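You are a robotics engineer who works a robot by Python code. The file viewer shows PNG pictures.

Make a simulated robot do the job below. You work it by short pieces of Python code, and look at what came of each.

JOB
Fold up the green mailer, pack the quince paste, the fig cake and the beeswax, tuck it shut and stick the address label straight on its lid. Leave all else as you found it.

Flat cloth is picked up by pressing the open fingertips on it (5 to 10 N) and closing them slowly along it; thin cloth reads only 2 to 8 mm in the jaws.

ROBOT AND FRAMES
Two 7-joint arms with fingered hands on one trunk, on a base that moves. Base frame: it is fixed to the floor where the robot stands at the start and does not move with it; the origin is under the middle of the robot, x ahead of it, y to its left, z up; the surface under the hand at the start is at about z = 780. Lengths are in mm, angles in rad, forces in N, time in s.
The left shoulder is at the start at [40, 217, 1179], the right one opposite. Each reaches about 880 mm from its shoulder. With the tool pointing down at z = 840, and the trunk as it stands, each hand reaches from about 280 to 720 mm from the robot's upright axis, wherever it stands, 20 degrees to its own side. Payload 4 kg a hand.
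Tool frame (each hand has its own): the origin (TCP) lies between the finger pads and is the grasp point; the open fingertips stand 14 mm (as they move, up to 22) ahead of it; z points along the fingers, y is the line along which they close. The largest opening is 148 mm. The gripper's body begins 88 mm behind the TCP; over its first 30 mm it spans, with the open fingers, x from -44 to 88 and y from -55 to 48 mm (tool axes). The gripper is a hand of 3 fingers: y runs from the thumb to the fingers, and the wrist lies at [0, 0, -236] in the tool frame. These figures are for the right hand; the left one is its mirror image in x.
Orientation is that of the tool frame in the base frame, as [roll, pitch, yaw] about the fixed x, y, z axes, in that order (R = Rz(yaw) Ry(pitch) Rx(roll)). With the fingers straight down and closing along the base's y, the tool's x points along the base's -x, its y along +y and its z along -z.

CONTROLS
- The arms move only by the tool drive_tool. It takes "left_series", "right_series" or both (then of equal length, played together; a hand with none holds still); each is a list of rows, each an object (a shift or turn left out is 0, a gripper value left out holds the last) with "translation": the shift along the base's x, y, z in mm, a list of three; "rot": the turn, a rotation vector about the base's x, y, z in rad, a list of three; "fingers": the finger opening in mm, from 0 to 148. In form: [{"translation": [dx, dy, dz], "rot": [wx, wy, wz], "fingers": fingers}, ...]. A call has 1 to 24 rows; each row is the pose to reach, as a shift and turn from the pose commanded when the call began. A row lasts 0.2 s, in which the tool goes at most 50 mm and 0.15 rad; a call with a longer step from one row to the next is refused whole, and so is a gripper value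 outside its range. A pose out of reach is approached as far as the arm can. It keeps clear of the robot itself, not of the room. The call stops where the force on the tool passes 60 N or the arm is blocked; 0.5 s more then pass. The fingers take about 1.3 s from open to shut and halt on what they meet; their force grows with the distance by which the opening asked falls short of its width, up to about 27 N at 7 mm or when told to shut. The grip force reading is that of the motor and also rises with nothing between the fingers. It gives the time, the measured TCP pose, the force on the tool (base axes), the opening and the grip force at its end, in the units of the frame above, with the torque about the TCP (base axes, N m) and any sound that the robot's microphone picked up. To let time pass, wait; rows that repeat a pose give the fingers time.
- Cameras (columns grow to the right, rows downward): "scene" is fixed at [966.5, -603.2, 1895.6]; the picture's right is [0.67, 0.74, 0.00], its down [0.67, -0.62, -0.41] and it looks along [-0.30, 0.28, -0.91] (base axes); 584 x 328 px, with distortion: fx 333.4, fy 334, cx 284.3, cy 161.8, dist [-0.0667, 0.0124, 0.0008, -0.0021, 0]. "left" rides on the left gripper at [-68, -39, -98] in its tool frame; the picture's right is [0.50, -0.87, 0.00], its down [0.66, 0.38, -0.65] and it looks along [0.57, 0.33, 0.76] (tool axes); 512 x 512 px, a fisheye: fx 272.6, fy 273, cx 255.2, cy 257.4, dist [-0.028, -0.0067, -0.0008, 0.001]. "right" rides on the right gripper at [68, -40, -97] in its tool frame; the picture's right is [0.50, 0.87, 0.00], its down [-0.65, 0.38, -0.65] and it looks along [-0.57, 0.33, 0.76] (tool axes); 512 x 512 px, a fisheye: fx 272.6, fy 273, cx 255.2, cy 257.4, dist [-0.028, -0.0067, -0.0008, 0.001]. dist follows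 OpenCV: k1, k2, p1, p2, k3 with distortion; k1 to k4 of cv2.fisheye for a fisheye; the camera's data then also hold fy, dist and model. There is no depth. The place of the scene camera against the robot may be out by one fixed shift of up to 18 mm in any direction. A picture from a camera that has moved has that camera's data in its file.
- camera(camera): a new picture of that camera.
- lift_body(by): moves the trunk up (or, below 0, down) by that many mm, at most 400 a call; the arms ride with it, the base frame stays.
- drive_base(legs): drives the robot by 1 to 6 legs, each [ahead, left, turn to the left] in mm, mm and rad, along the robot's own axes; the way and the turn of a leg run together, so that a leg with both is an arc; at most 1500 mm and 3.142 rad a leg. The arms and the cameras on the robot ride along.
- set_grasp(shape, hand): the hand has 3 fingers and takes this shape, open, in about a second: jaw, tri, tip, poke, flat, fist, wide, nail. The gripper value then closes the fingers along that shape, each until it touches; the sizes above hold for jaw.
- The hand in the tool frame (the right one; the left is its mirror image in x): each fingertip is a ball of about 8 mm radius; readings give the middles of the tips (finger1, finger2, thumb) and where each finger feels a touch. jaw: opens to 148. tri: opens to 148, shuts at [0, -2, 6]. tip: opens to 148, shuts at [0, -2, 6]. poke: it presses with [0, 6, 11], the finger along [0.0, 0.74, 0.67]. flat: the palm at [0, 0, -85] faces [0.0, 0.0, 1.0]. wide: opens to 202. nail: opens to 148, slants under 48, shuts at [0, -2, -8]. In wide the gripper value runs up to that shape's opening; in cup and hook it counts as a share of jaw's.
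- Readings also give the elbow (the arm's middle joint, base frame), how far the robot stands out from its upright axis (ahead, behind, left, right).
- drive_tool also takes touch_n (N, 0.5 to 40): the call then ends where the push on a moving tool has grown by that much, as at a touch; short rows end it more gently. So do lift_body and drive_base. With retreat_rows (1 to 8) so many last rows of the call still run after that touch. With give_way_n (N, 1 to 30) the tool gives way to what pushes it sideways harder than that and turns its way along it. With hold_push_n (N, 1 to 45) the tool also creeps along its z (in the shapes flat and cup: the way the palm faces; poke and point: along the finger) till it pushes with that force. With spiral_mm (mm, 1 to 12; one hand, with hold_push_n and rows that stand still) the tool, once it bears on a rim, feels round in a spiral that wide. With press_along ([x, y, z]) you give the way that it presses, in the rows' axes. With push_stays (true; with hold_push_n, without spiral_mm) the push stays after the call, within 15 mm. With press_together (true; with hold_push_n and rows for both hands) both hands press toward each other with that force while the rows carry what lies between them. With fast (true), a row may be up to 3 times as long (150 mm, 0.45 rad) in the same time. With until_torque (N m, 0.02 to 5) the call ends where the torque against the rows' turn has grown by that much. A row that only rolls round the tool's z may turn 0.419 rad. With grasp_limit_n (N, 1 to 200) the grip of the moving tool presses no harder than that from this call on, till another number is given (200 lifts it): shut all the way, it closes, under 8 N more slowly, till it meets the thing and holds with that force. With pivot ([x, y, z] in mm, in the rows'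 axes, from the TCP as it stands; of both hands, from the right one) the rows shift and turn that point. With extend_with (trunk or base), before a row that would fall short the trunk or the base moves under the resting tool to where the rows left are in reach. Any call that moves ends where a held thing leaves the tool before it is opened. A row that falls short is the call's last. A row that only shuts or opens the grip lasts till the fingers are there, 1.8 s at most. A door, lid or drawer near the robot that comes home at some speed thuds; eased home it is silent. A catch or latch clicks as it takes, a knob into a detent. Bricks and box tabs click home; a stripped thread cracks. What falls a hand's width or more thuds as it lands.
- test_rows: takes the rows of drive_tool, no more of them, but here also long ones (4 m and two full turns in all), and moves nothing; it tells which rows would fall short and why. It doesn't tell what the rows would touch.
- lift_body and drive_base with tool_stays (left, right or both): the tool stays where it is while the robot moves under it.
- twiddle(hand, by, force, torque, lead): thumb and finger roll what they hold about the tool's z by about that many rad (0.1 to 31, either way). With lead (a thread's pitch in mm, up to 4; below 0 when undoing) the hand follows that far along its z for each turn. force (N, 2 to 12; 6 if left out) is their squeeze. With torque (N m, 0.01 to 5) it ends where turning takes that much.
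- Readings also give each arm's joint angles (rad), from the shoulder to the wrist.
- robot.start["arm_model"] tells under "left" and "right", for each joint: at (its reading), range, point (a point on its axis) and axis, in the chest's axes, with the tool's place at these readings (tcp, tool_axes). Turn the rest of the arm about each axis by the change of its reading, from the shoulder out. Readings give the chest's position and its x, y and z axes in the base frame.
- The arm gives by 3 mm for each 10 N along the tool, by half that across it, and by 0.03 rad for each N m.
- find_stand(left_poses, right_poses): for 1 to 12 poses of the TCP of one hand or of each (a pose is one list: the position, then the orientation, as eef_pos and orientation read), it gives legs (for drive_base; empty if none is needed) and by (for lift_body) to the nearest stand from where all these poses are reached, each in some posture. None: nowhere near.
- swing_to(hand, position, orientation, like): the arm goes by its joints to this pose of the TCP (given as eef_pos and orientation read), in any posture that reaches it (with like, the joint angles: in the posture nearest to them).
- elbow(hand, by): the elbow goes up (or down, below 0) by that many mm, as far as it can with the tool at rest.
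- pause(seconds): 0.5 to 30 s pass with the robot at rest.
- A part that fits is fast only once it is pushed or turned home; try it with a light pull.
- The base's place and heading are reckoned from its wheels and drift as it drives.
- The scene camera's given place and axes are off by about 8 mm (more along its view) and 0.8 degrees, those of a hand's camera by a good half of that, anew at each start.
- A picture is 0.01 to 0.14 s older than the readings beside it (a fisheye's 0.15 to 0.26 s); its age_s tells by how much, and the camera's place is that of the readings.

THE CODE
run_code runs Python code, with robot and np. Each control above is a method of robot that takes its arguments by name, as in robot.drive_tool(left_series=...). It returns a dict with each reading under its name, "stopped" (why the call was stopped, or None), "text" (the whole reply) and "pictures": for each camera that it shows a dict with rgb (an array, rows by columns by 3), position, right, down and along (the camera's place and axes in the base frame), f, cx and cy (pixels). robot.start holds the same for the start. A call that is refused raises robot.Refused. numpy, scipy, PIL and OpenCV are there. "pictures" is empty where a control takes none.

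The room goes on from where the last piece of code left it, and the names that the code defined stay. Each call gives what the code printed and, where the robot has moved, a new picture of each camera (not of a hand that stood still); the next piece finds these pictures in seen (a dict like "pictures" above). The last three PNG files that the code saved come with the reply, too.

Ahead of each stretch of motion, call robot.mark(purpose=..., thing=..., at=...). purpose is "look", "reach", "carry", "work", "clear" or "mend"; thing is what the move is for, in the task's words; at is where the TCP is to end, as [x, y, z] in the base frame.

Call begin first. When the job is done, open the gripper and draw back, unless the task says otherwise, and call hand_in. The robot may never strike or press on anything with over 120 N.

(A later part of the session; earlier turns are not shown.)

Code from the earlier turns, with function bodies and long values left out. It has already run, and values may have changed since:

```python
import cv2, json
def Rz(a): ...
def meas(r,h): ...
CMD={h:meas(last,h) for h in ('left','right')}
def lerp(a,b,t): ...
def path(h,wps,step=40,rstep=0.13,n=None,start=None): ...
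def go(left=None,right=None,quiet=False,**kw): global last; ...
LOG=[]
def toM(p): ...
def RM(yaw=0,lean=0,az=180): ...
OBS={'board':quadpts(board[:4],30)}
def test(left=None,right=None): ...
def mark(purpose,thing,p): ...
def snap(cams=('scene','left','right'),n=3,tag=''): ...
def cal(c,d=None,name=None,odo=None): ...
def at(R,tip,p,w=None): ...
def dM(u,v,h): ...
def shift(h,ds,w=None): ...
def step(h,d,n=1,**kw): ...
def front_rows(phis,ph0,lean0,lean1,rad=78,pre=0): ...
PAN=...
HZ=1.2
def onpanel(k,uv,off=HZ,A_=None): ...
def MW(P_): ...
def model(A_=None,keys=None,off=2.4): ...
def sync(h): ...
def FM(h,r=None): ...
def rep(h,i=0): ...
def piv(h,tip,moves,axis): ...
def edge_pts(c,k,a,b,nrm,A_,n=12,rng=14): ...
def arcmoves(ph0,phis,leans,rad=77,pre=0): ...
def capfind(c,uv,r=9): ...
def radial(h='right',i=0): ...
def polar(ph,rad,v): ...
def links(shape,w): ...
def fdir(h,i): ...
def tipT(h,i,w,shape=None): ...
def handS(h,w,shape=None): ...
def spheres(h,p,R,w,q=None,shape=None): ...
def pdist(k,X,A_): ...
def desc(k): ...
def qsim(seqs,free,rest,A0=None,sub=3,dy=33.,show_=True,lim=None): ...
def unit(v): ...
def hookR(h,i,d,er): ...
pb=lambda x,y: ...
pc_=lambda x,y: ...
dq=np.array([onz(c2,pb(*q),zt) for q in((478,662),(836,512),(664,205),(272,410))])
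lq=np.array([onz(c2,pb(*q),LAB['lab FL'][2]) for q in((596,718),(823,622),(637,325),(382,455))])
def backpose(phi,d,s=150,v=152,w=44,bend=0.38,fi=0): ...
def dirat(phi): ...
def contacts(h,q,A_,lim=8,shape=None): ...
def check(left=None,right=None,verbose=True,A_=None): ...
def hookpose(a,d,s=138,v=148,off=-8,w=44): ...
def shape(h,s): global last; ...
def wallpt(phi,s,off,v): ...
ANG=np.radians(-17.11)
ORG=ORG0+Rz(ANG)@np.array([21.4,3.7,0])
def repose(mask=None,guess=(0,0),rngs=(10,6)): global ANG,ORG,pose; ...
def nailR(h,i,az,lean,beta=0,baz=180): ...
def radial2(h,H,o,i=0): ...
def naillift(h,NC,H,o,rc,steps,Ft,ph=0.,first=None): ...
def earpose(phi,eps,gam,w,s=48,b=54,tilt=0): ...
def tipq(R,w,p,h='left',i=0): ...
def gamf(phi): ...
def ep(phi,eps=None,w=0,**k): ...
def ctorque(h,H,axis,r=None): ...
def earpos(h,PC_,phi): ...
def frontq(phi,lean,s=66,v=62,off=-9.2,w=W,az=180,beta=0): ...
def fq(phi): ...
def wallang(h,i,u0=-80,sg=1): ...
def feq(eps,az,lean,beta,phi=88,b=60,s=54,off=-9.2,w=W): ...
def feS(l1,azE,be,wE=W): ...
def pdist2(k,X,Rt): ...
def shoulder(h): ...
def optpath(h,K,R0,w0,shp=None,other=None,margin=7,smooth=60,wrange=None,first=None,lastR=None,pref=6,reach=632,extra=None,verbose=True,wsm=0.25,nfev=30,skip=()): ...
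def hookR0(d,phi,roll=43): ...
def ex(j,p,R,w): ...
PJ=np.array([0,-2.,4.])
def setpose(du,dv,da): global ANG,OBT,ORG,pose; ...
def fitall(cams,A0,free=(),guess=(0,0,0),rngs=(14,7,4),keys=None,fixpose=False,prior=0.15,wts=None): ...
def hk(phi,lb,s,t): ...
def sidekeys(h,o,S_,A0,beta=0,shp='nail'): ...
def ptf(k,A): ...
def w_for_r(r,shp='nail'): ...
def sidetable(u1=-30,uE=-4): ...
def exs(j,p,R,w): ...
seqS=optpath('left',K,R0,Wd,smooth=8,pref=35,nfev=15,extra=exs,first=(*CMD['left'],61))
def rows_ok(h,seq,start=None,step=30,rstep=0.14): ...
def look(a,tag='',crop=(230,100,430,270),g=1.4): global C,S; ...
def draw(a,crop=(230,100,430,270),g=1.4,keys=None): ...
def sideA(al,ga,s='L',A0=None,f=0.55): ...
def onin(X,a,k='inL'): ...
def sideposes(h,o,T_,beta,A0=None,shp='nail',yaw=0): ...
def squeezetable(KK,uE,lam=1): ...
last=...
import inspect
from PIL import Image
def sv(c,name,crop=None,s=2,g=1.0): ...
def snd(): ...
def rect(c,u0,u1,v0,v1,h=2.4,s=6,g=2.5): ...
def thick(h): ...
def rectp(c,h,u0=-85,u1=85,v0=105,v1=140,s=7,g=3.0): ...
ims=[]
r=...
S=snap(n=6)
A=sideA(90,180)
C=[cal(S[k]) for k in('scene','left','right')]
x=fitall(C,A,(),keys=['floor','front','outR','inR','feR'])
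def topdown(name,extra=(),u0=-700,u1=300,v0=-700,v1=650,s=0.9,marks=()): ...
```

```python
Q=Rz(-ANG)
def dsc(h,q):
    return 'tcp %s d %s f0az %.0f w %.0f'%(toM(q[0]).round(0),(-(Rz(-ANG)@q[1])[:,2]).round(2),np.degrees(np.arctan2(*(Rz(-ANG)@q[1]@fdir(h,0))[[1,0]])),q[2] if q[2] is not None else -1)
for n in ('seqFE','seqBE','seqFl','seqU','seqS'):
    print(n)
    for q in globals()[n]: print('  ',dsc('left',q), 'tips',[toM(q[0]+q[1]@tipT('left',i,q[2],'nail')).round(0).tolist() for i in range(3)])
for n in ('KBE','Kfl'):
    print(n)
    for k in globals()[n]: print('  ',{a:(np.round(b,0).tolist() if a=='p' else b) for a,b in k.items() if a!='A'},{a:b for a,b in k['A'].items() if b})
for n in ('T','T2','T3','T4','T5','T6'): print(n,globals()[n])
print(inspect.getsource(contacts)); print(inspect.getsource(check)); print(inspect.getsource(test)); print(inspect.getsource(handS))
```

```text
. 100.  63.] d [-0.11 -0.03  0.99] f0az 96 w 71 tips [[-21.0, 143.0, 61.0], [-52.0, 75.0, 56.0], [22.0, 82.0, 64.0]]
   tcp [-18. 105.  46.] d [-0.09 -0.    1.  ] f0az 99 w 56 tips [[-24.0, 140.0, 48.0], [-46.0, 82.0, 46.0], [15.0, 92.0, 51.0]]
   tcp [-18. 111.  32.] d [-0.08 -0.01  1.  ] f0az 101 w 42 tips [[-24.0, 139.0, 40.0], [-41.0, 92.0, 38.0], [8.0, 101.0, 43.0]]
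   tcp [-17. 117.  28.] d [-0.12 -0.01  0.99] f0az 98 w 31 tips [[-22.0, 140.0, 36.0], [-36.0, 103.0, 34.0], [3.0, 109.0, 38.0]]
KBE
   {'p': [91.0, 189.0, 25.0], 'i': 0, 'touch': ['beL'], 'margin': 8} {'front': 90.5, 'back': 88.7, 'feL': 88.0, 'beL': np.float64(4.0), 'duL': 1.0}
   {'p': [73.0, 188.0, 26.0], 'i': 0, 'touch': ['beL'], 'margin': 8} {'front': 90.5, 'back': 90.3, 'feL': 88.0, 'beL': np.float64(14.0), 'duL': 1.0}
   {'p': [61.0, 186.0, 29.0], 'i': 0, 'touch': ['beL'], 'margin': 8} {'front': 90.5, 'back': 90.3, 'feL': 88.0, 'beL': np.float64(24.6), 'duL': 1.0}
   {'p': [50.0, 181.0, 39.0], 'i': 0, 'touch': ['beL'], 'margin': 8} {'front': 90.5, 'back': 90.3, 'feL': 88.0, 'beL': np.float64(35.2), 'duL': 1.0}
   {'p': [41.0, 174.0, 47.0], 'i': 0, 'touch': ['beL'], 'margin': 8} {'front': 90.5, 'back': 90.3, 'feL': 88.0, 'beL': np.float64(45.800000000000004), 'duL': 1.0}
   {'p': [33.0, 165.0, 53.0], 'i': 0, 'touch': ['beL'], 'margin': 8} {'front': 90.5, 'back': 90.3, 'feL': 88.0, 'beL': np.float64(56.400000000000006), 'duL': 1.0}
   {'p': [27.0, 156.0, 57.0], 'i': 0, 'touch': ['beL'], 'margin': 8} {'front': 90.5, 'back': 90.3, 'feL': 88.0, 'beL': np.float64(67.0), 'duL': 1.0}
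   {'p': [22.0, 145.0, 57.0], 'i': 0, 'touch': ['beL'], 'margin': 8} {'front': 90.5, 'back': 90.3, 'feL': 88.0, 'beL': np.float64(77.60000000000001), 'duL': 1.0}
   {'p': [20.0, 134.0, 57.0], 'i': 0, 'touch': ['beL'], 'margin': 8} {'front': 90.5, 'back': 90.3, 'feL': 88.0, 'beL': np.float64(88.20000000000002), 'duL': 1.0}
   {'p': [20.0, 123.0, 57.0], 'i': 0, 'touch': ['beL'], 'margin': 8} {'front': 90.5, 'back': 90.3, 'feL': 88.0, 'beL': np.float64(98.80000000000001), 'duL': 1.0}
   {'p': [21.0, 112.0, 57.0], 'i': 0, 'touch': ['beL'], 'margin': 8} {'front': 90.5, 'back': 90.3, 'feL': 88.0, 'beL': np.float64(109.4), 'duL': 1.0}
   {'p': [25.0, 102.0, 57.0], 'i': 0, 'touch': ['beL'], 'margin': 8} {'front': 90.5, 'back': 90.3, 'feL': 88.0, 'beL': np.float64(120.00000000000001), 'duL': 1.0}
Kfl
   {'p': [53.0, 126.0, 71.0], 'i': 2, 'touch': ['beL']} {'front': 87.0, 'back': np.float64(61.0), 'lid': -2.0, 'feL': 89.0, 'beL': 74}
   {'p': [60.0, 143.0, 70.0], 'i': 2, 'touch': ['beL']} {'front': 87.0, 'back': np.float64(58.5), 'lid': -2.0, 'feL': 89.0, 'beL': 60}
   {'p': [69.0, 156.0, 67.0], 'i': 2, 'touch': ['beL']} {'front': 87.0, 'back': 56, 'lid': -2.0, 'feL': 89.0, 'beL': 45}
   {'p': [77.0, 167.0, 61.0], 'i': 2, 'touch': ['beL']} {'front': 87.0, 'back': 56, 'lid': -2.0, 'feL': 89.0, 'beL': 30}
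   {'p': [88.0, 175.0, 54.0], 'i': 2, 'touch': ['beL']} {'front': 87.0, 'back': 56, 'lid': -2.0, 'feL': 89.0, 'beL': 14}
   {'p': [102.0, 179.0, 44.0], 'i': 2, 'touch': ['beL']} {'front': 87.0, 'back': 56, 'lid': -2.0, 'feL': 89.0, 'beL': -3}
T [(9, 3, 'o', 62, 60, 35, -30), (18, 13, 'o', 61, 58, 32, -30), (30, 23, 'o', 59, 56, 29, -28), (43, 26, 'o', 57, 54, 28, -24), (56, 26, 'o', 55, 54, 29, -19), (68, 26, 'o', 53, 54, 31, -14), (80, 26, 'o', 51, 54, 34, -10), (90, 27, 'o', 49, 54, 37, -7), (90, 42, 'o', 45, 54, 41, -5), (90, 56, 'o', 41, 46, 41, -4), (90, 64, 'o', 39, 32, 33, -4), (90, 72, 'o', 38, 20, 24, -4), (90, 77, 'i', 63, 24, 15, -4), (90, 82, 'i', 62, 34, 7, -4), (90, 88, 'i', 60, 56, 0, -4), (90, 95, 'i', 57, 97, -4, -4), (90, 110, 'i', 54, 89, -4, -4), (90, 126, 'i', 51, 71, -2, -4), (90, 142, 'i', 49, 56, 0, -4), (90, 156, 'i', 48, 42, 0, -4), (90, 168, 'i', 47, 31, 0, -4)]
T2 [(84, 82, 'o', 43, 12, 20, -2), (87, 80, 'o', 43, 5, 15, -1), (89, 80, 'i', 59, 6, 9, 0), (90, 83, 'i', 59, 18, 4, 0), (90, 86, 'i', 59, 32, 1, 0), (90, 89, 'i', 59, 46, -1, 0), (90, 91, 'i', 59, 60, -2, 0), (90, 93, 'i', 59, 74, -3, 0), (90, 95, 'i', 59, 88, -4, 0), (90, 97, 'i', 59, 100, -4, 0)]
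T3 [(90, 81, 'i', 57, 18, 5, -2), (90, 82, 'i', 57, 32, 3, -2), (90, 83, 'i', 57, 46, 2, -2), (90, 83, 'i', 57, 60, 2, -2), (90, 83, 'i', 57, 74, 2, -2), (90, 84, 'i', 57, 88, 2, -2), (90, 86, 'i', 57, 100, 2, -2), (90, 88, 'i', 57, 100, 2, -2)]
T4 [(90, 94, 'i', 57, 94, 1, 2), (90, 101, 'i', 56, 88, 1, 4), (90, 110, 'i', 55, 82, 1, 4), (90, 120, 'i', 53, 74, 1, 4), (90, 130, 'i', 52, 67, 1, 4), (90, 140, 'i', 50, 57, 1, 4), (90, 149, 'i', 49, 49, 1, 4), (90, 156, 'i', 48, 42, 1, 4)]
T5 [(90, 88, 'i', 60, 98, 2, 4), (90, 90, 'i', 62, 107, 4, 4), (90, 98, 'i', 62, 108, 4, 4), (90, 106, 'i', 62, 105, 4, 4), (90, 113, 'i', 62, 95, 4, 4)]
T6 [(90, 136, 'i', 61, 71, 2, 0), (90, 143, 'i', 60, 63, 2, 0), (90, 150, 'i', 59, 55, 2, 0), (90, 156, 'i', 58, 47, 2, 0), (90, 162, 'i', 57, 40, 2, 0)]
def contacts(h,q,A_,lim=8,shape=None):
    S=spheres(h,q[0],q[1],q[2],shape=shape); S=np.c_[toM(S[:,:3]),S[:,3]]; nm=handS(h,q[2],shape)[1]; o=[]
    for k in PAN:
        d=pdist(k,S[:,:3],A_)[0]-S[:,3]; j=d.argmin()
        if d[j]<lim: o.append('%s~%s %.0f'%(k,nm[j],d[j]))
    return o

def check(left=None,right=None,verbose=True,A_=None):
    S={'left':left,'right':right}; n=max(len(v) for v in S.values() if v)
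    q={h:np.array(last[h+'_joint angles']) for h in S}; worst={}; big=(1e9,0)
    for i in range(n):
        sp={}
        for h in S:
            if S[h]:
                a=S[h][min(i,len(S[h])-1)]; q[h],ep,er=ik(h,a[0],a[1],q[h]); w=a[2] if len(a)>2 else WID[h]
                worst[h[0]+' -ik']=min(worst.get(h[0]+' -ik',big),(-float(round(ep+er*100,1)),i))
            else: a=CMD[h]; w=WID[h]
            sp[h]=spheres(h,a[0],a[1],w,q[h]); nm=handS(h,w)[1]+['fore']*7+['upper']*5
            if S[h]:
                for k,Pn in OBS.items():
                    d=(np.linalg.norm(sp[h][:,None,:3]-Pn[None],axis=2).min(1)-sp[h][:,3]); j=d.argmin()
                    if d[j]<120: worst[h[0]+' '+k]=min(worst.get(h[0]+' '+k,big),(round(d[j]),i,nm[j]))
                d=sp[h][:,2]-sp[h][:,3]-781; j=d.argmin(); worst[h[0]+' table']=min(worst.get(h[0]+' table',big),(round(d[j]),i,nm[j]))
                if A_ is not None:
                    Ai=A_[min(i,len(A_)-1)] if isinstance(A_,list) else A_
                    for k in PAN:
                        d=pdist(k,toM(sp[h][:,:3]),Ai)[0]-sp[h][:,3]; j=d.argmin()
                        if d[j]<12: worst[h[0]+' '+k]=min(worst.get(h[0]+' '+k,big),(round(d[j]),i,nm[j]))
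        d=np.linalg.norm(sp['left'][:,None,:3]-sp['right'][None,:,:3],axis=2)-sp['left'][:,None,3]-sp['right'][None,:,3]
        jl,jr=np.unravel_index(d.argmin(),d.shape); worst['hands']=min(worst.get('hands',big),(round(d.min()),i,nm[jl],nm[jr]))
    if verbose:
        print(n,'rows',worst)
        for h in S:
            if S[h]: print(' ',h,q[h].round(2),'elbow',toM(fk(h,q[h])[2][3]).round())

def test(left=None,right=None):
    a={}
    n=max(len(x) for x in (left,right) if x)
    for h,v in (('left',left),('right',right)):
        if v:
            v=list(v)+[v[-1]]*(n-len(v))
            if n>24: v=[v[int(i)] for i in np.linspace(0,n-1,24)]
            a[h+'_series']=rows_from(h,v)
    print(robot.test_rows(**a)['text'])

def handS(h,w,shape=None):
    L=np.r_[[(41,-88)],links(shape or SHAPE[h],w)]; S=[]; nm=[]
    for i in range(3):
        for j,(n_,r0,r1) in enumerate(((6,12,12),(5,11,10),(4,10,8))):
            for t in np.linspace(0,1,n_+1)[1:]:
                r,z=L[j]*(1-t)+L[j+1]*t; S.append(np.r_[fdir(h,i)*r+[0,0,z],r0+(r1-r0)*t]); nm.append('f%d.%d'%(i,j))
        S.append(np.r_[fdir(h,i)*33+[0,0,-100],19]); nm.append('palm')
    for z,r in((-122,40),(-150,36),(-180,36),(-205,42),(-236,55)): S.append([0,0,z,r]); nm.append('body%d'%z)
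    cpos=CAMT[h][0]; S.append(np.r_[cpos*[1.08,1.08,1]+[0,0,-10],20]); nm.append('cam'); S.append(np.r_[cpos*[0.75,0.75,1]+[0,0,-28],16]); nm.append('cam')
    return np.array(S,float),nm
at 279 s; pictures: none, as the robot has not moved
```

```python
for n in ('seqFE','seqBE','seqU'):
    print(n)
    for q in globals()[n]: print('  ',dsc('left',q), 'tips',[toM(q[0]+q[1]@tipT('left',i,q[2],'nail')).round(0).astype(int).tolist() for i in range(3)])
for q in seqS[:10]: print('S  ',dsc('left',q))
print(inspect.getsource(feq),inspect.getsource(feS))
```

```text
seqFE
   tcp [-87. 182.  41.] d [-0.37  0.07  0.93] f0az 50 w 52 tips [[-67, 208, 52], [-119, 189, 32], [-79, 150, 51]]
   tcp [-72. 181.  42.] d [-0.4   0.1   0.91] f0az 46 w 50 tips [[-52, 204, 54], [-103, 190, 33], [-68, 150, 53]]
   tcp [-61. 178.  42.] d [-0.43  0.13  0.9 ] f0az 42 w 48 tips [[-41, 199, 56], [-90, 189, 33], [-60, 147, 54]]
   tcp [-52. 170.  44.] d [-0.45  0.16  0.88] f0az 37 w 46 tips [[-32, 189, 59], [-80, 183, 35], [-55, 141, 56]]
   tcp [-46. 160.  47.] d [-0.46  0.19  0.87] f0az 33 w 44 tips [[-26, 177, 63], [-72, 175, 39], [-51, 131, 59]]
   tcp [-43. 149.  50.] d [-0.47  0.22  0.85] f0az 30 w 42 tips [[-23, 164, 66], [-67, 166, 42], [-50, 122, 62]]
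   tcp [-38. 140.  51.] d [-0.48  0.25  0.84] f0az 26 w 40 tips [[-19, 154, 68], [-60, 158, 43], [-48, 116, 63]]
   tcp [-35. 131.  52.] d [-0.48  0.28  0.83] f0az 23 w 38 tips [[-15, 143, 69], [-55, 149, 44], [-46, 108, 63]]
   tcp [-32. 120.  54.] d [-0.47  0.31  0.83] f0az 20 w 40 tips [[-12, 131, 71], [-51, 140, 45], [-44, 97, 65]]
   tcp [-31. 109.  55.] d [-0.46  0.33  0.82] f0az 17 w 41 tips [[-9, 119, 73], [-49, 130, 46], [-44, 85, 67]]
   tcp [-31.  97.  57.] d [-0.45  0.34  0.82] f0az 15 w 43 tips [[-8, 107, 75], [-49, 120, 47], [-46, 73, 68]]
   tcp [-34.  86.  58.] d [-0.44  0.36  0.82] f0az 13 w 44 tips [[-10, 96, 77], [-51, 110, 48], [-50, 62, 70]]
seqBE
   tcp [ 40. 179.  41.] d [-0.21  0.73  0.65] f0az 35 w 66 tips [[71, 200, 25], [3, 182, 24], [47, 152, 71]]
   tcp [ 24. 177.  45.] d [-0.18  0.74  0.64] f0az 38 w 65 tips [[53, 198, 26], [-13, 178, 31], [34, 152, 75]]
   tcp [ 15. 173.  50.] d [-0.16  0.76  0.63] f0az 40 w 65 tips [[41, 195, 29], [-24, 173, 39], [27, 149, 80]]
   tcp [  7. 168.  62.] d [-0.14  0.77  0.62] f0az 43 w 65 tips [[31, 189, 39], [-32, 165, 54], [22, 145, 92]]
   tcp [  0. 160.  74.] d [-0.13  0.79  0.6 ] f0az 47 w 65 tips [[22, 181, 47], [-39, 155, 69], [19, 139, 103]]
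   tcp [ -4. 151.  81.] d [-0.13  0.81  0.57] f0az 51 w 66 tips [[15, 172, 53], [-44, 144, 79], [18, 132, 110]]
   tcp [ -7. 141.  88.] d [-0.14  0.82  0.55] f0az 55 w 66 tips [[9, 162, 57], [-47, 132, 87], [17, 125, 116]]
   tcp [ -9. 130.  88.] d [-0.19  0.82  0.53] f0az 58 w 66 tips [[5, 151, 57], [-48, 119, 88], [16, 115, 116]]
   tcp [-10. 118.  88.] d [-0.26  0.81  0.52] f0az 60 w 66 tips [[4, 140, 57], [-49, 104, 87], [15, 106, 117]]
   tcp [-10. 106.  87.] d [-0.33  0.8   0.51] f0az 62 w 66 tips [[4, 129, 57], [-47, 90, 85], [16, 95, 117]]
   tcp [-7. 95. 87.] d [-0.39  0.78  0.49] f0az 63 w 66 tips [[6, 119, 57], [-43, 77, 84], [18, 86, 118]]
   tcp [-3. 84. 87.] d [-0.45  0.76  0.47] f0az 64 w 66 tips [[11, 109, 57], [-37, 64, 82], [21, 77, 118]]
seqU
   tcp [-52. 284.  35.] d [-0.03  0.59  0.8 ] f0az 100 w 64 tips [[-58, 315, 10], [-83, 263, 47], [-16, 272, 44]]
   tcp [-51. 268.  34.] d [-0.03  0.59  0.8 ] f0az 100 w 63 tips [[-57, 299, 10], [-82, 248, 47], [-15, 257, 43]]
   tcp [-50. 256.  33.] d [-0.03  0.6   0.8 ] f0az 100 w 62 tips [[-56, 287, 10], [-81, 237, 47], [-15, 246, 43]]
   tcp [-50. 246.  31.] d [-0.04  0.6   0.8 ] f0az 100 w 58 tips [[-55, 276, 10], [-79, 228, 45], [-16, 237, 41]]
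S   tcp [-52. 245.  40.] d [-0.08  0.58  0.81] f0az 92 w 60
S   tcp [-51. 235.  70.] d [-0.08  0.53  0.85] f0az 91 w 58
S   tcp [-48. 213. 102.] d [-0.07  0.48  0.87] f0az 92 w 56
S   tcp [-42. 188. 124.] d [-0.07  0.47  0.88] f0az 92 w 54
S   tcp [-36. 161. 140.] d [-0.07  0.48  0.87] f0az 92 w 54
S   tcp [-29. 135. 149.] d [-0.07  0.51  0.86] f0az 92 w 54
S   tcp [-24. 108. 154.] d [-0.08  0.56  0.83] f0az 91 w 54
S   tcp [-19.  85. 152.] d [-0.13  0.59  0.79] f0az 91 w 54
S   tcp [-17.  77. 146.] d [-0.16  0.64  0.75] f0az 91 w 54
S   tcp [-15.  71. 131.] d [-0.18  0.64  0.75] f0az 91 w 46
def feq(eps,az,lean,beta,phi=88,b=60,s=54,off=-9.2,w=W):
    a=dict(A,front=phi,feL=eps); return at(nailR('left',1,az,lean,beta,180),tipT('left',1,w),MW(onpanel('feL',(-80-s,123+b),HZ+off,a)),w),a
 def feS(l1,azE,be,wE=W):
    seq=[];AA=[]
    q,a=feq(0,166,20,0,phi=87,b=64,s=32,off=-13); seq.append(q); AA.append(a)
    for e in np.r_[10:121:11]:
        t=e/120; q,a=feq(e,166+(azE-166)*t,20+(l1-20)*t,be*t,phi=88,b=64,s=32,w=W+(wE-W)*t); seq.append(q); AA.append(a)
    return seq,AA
at 279 s; pictures: none, as the robot has not moved
```

```python
setpose(*x[:3])
sync('right'); pR,RR=CMD['right']; pL,RL=CMD['left']
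pl,_=meas(last,'left'); print(toM(pL),toM(pl),toM(pR))
pL1=np.r_[pl[:2]+0.0*(pL-pl)[:2],pl[2]+2.0]
RRn=nailR('right',1,-170,12,0)
L=[(pL+(pL1-pL)*t,RL,0) for t in (0.4,0.8,1,1,1,1)]
Rr=[(pR+dM(0,0,1),RR,25),(pR+dM(0,0,4),RR,48),(pR+dM(0,0,18),RR,56),(pR+dM(-2,0,42),RR,60),(pR+dM(-6,0,62),RR,64)]
Rr+=path('right',[(MW(np.array([-135,-45,135.])),RRn,80)],start=Rr[-1],n=11)
ts=np.linspace(0,1,11)[1:]; ts=ts*ts*(3-2*ts)
L+=[(pL1+dM(-40*t,150*t,0),RL,0) for t in ts]
check(L,Rr); test(L,Rr)
```

```text
[  1.29 122.54 -10.1 ] [  2.59 120.84   4.3 ] [-83.63 -37.55  59.1 ]
16 rows {'l -ik': (-0.2, 6), 'l table': (-4, 0, 'f1.2'), 'r -ik': (-0.2, 2), 'r table': (45, 0, 'f2.2'), 'hands': (74, 1, 'body-236', 'body-236'), 'l disp': (49, 15, 'f1.0')}
  left [ 1.64  0.43 -2.14  1.16 -1.64  1.2  -0.15] elbow [-273.  416.  355.]
  right [ 2.    0.42 -2.16  1.77 -1.75  1.19 -0.34] elbow [-321. -271.  475.]
every row is in reach
left fingertips at the last pose, as now bent (base frame): [[818.0, 66.0, 797.0], [812.0, 46.0, 803.0], [826.0, 40.0, 803.0]]
right fingertips at the last pose, as now bent (base frame): [[618.0, -221.0, 903.0], [612.0, -215.0, 901.0], [622.0, -209.0, 905.0]]
at 279 s; pictures: scene
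```

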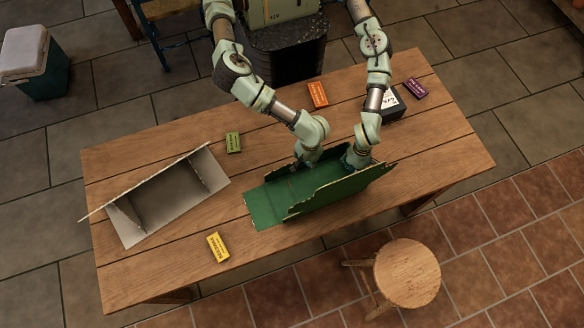

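```python
pL1=np.r_[pl[:2],pl[2]+4.0]
L=[(pL+(pL1-pL)*t,RL,0) for t in (0.4,0.8,1,1,1,1)]+[(pL1+dM(-36*t,150*t,0),RL,0) for t in ts]
mark('carry','green mailer',L[-1][0])
r=go(left=L,right=Rr,quiet=True); print(r['stopped'],snd(),FM('left'),FM('right'),thick('left'))
setpose(-36,150,0)
S=snap(n=4); C=[cal(S[k]) for k in('scene','left','right')]
x=fitall(C,A,('front','back'),keys=['floor','front','outR','inR','feR','beR','lid','tuck','duL','duR'],rngs=(20,10,5))
setpose(*x[:3]); A.update(front=x[3],back=x[4]); draw(A,crop=(270,80,470,250))
```

```text
None [] [-0.13  0.06  1.  ] [ 0.13 -0.06  0.3 ] [[-33.2, 280.2, 11.1], [-33.5, 270.9, 19.1], [-23.6, 270.8, 17.3]]
shift [ 8.66 -0.64  1.51] {'front': 88.4, 'back': 87.6} med 1.51 {'s:floor': 15, 's:front': 14, 's:outR': 9, 's:inR': 14, 's:lid': 22, 'l:floor': 8, 'l:front': 12, 'l:inR': 2, 'r:floor': 10, 'r:inR': 9}
at 283 s; pictures: scene, right, left, b.png, c.png, a.png
```

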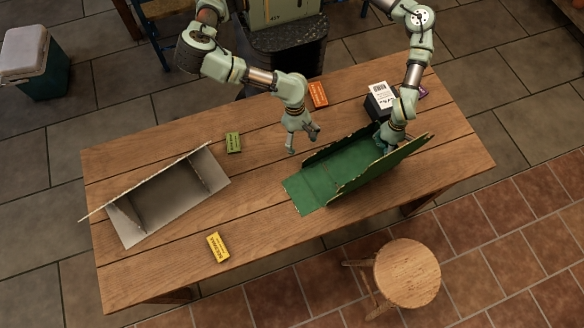

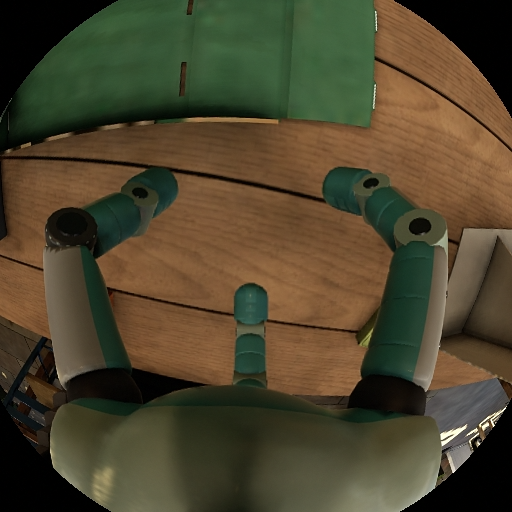

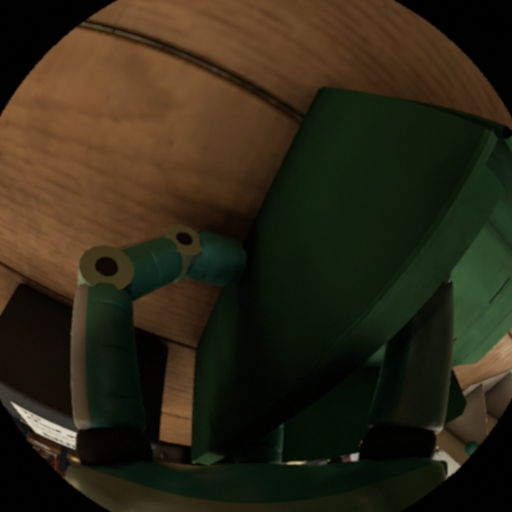

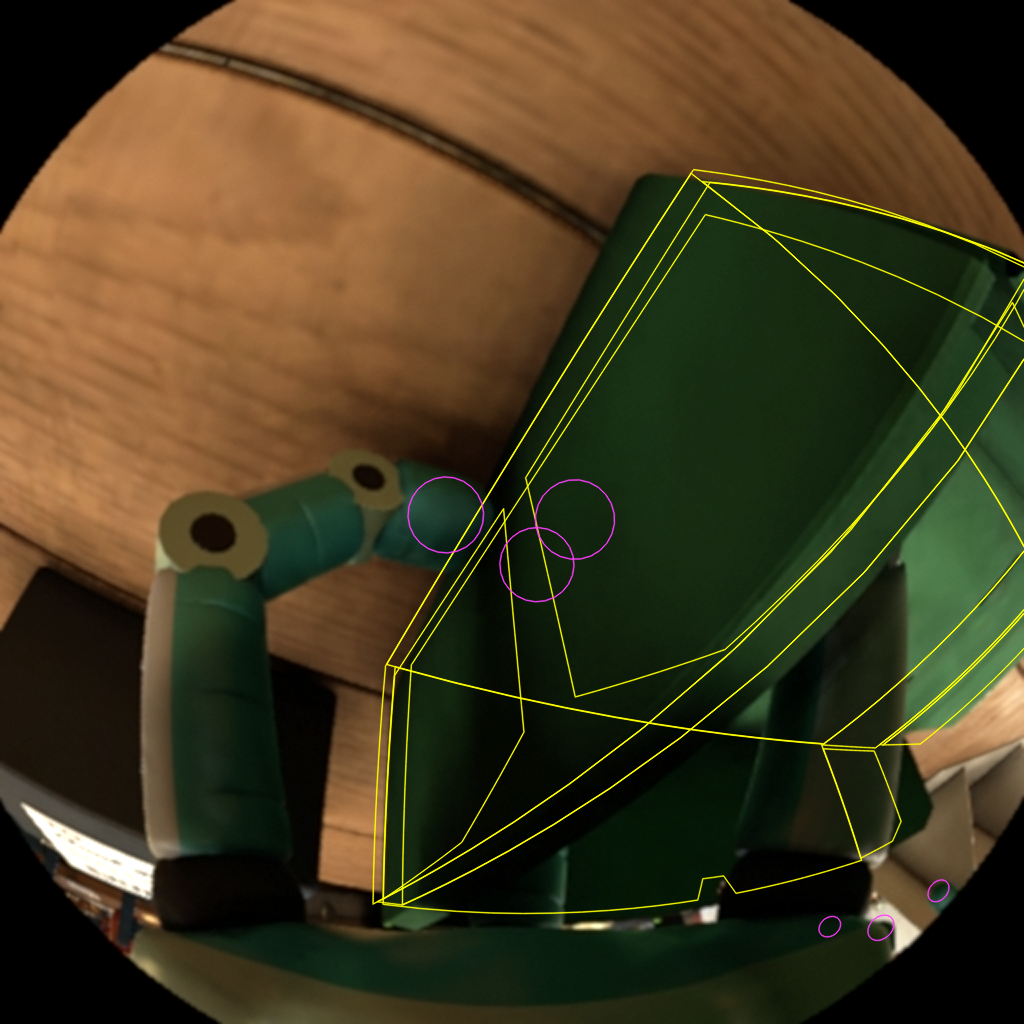

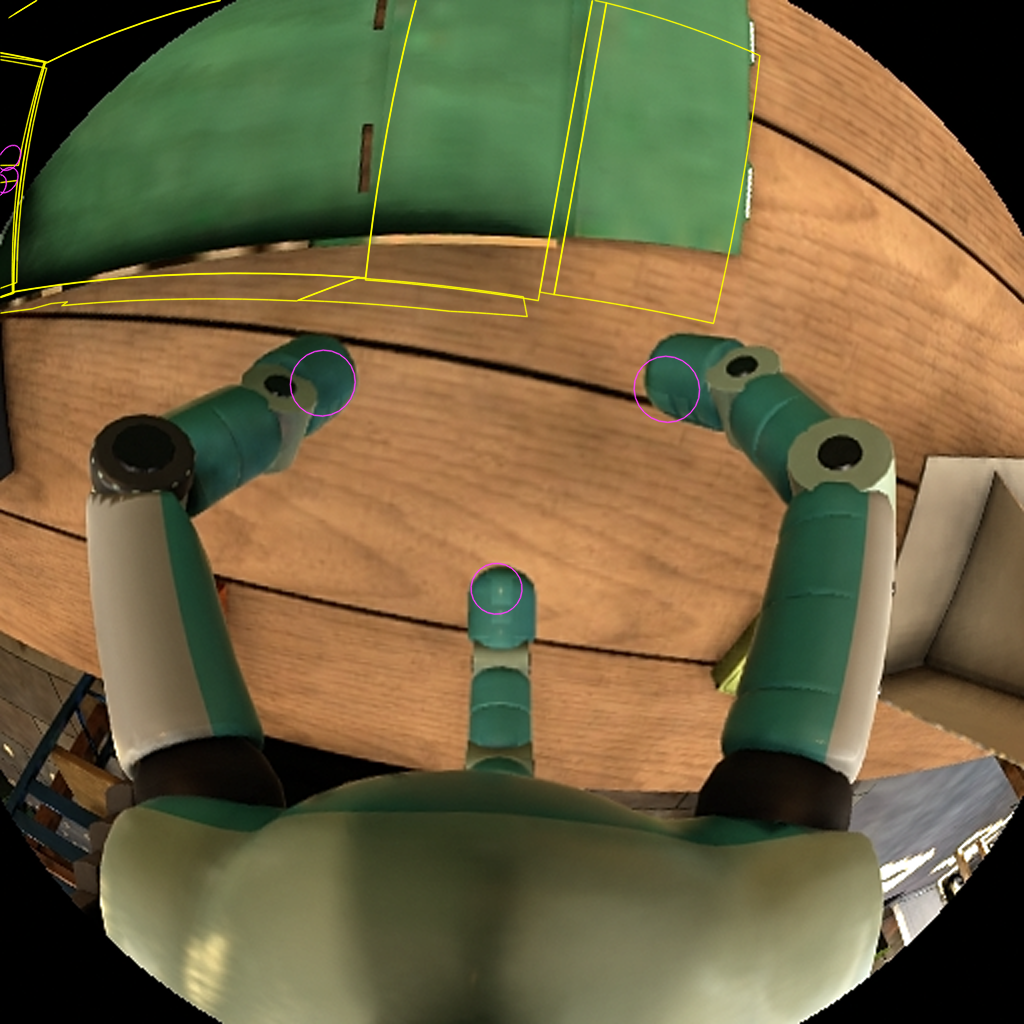

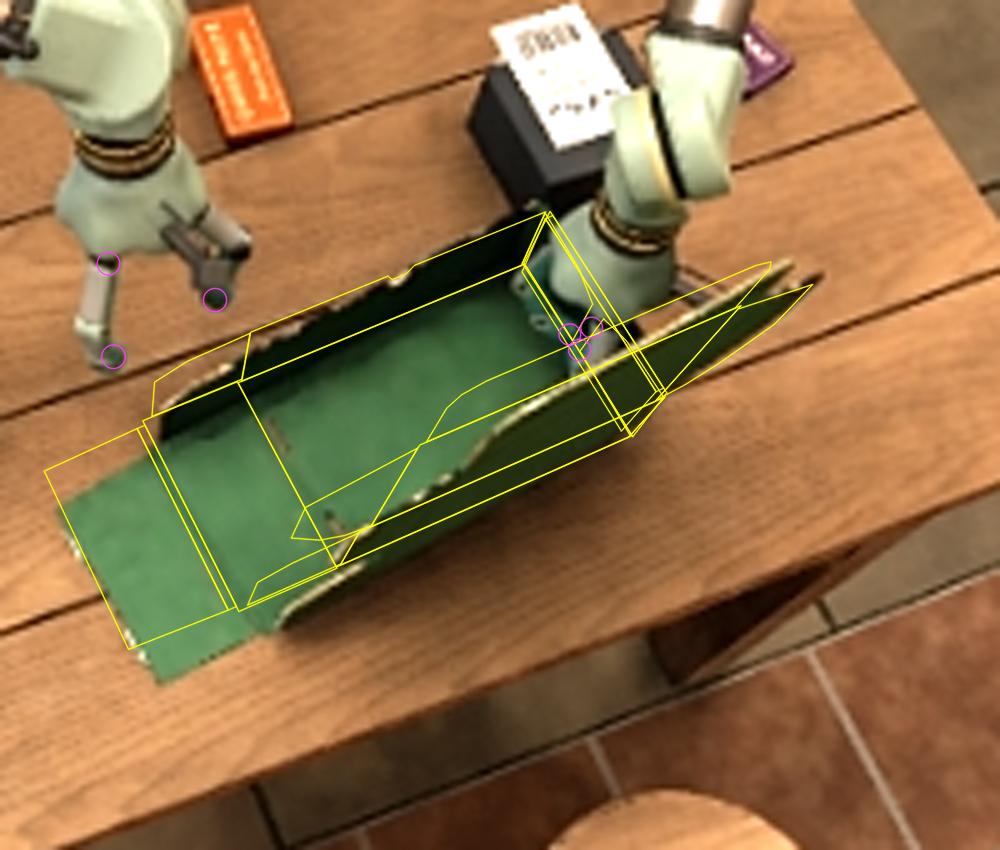

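```python
KEYS=['floor','front','outR','inR','feR','beR','lid','tuck','duL','duR']
x=fitall(C,A,('front','back'),keys=KEYS,rngs=(12,7,4),guess=(7,0,4.3),prior=0.05)
setpose(*x[:3]); A.update(front=x[3],back=x[4]); draw(A,crop=(270,80,470,250)); print(np.degrees(ANG),ORG,shoulder('left'),shoulder('right'),thick('left'))
```

```text
shift [7.24 1.51 5.15] {'front': 87.3, 'back': 88.6} med 0.86 {'s:floor': 30, 's:front': 32, 's:outR': 4, 's:inR': 41, 's:feR': 18, 's:lid': 23, 's:duL': 3, 'l:floor': 19, 'l:feR': 4, 'r:floor': 32, 'r:inR': 26}
-12.686747298583848 [791.56 -67.86 781.  ] [-573.92  218.3   346.47] [-638.52 -209.95  346.56] [[2.0, 129.8, 11.1], [0.6, 120.5, 19.1], [10.4, 119.3, 17.3]]
at 283 s; pictures: b.png, c.png, a.png
```

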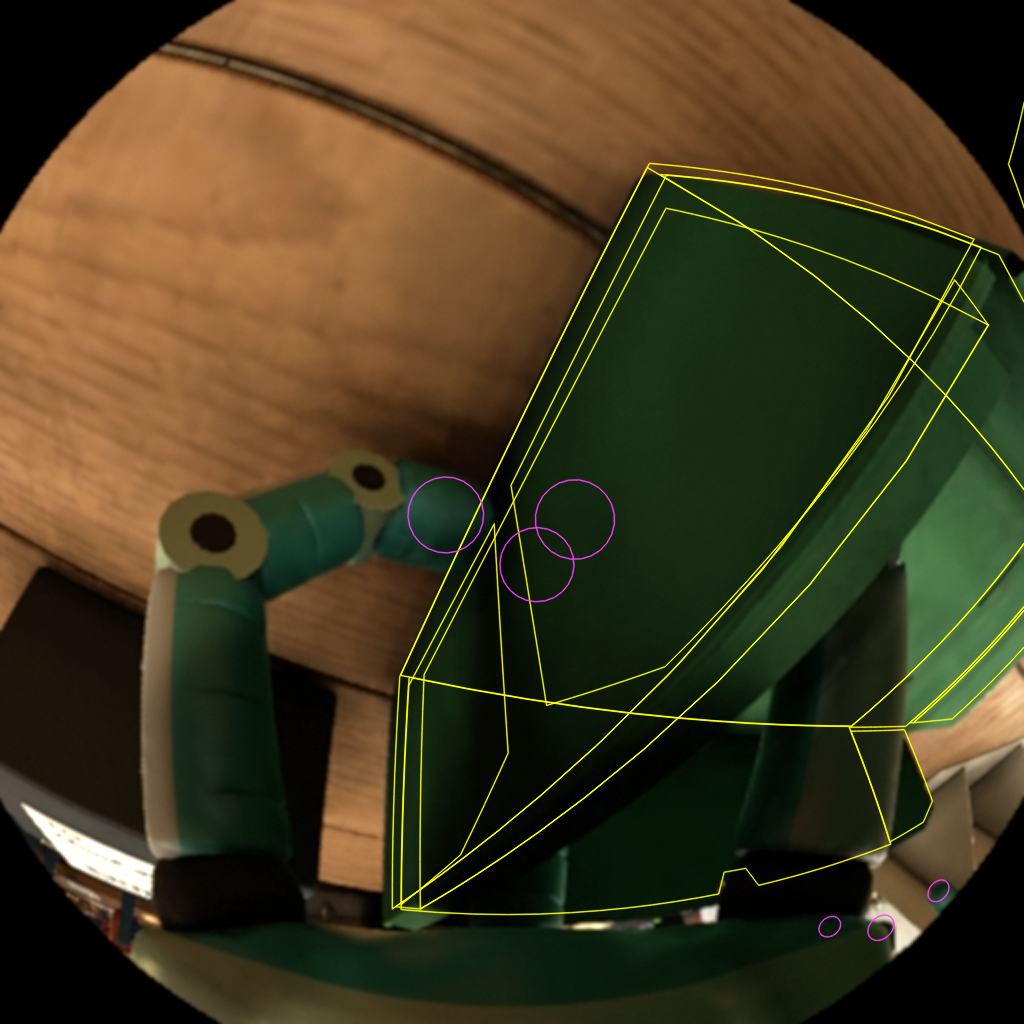

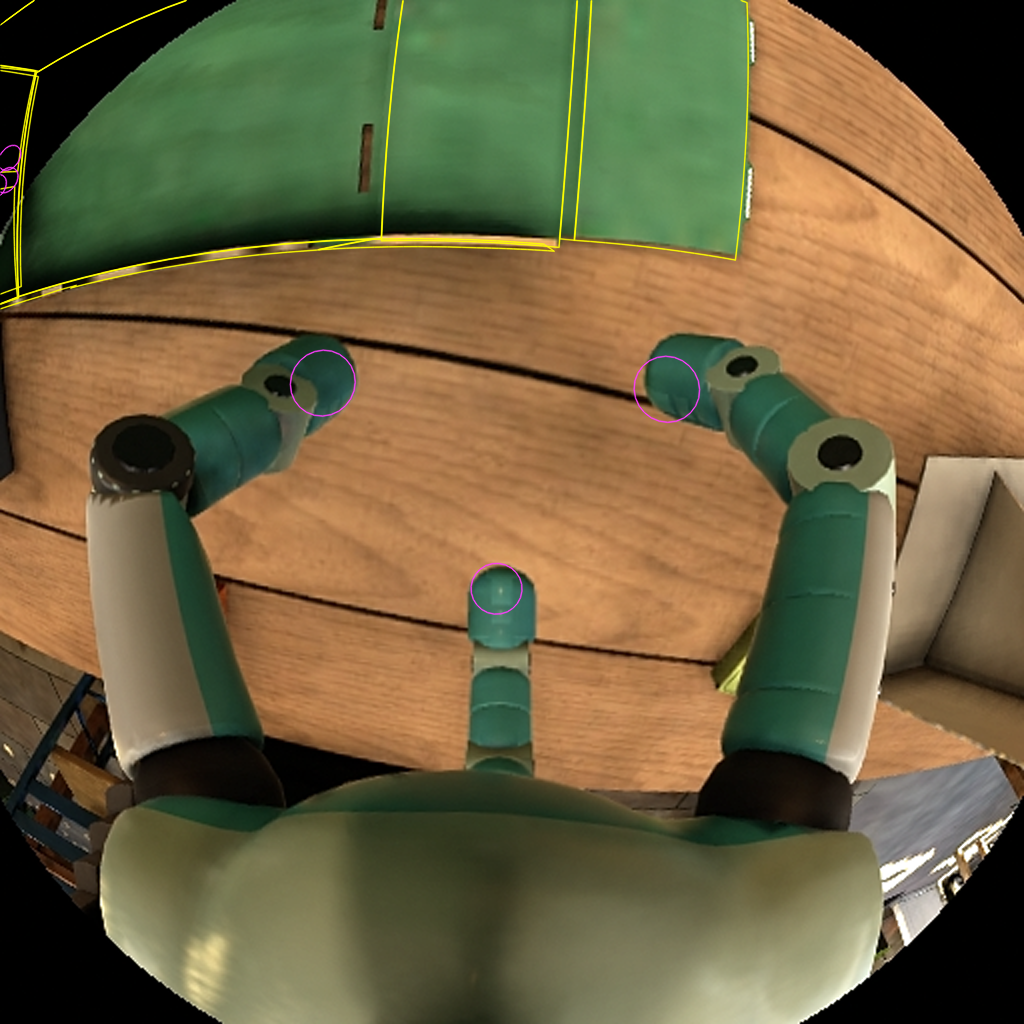

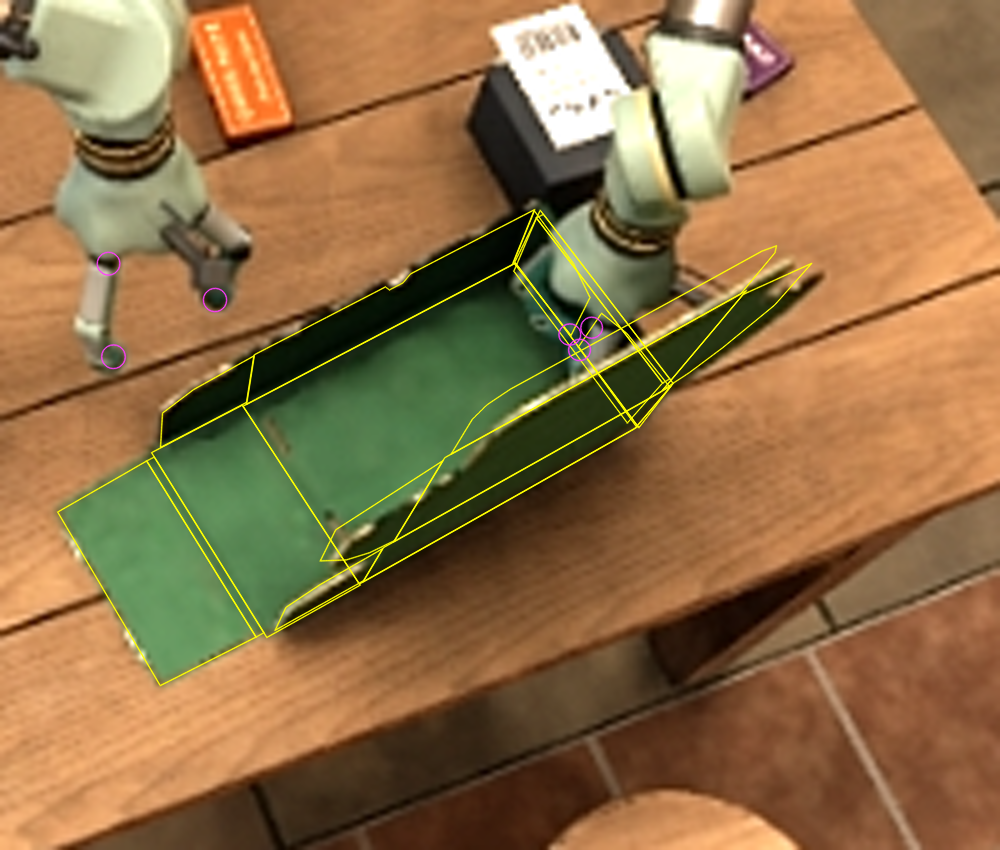

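```python
print(PJ)
A.update(back=87.0)
p0,R0=CMD['left']; RH=RM(90,1,180)
wp=onpanel('front',(-80-58,44),HZ,A); qH=at(RH,PJ,MW(wp),0); print(toM(qH[0]))
L=[(p0+dM(0,0,1),R0,25),(p0+dM(0,0,6),R0,48),(p0+dM(-1,0,30),R0,54),(p0+dM(-4,0,65),R0,58),(p0+dM(-12,-4,98),R0,70)]
L+=path('left',[(MW(np.array([-45,85,126.])),lerp((p0,R0,0),(p0,RH,0),0.55)[1],110),(qH[0]+dM(0,0,62),RH,148)],start=L[-1],n=5)
check(L,None,A_=A)
mark('reach','front wall of the green mailer',qH[0])
r=go(left=L,quiet=True); print(r['stopped'],snd())
shape('left','jaw'); shape('right','nail')
S=snap(n=4); C=[cal(S[k]) for k in('scene','left','right')]
x=fitall(C,A,('front','back'),keys=KEYS+['outL'],rngs=(10,6,4),prior=0.05)
setpose(*x[:3]); A.update(front=x[3],back=x[4]); draw(A,crop=(270,80,470,250))
```

```text
[ 0. -2.  4.]
[-84.8  44.   63.1]
10 rows {'l -ik': (-0.0, 0), 'l disp': (39, 8, 'f0.2'), 'l table': (8, 0, 'f1.2'), 'l floor': (6, 0, 'f1.2'), 'l front': (5, 1, 'f1.0'), 'l feL': (1, 0, 'f1.2'), 'l beL': (5, 0, 'f2.2'), 'l outL': (4, 0, 'f1.2'), 'l spL': (3, 0, 'f1.0'), 'l inL': (-3, 0, 'f1.2'), 'l duL': (-7, 0, 'cam'), 'hands': (91, 9, 'f1.1', 'f2.1')}
  left [ 1.91  0.36 -2.1   1.5  -1.63  1.43  0.73] elbow [-226.  272.  448.]
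None ['heard: click, click']
shift [-1.22 -0.69  0.33] {'front': 87.3, 'back': 85.2} med 0.92 {'s:floor': 34, 's:front': 29, 's:outR': 5, 's:inR': 41, 's:feR': 17, 's:beR': 2, 's:lid': 16, 's:outL': 21, 'l:front': 30, 'l:inR': 21, 'l:feR': 3, 'l:duR': 12, 'r:floor': 23, 'r:outR': 9, 'r:inR': 25}
at 288 s; pictures: scene, right, left, b.png, c.png, a.png
```

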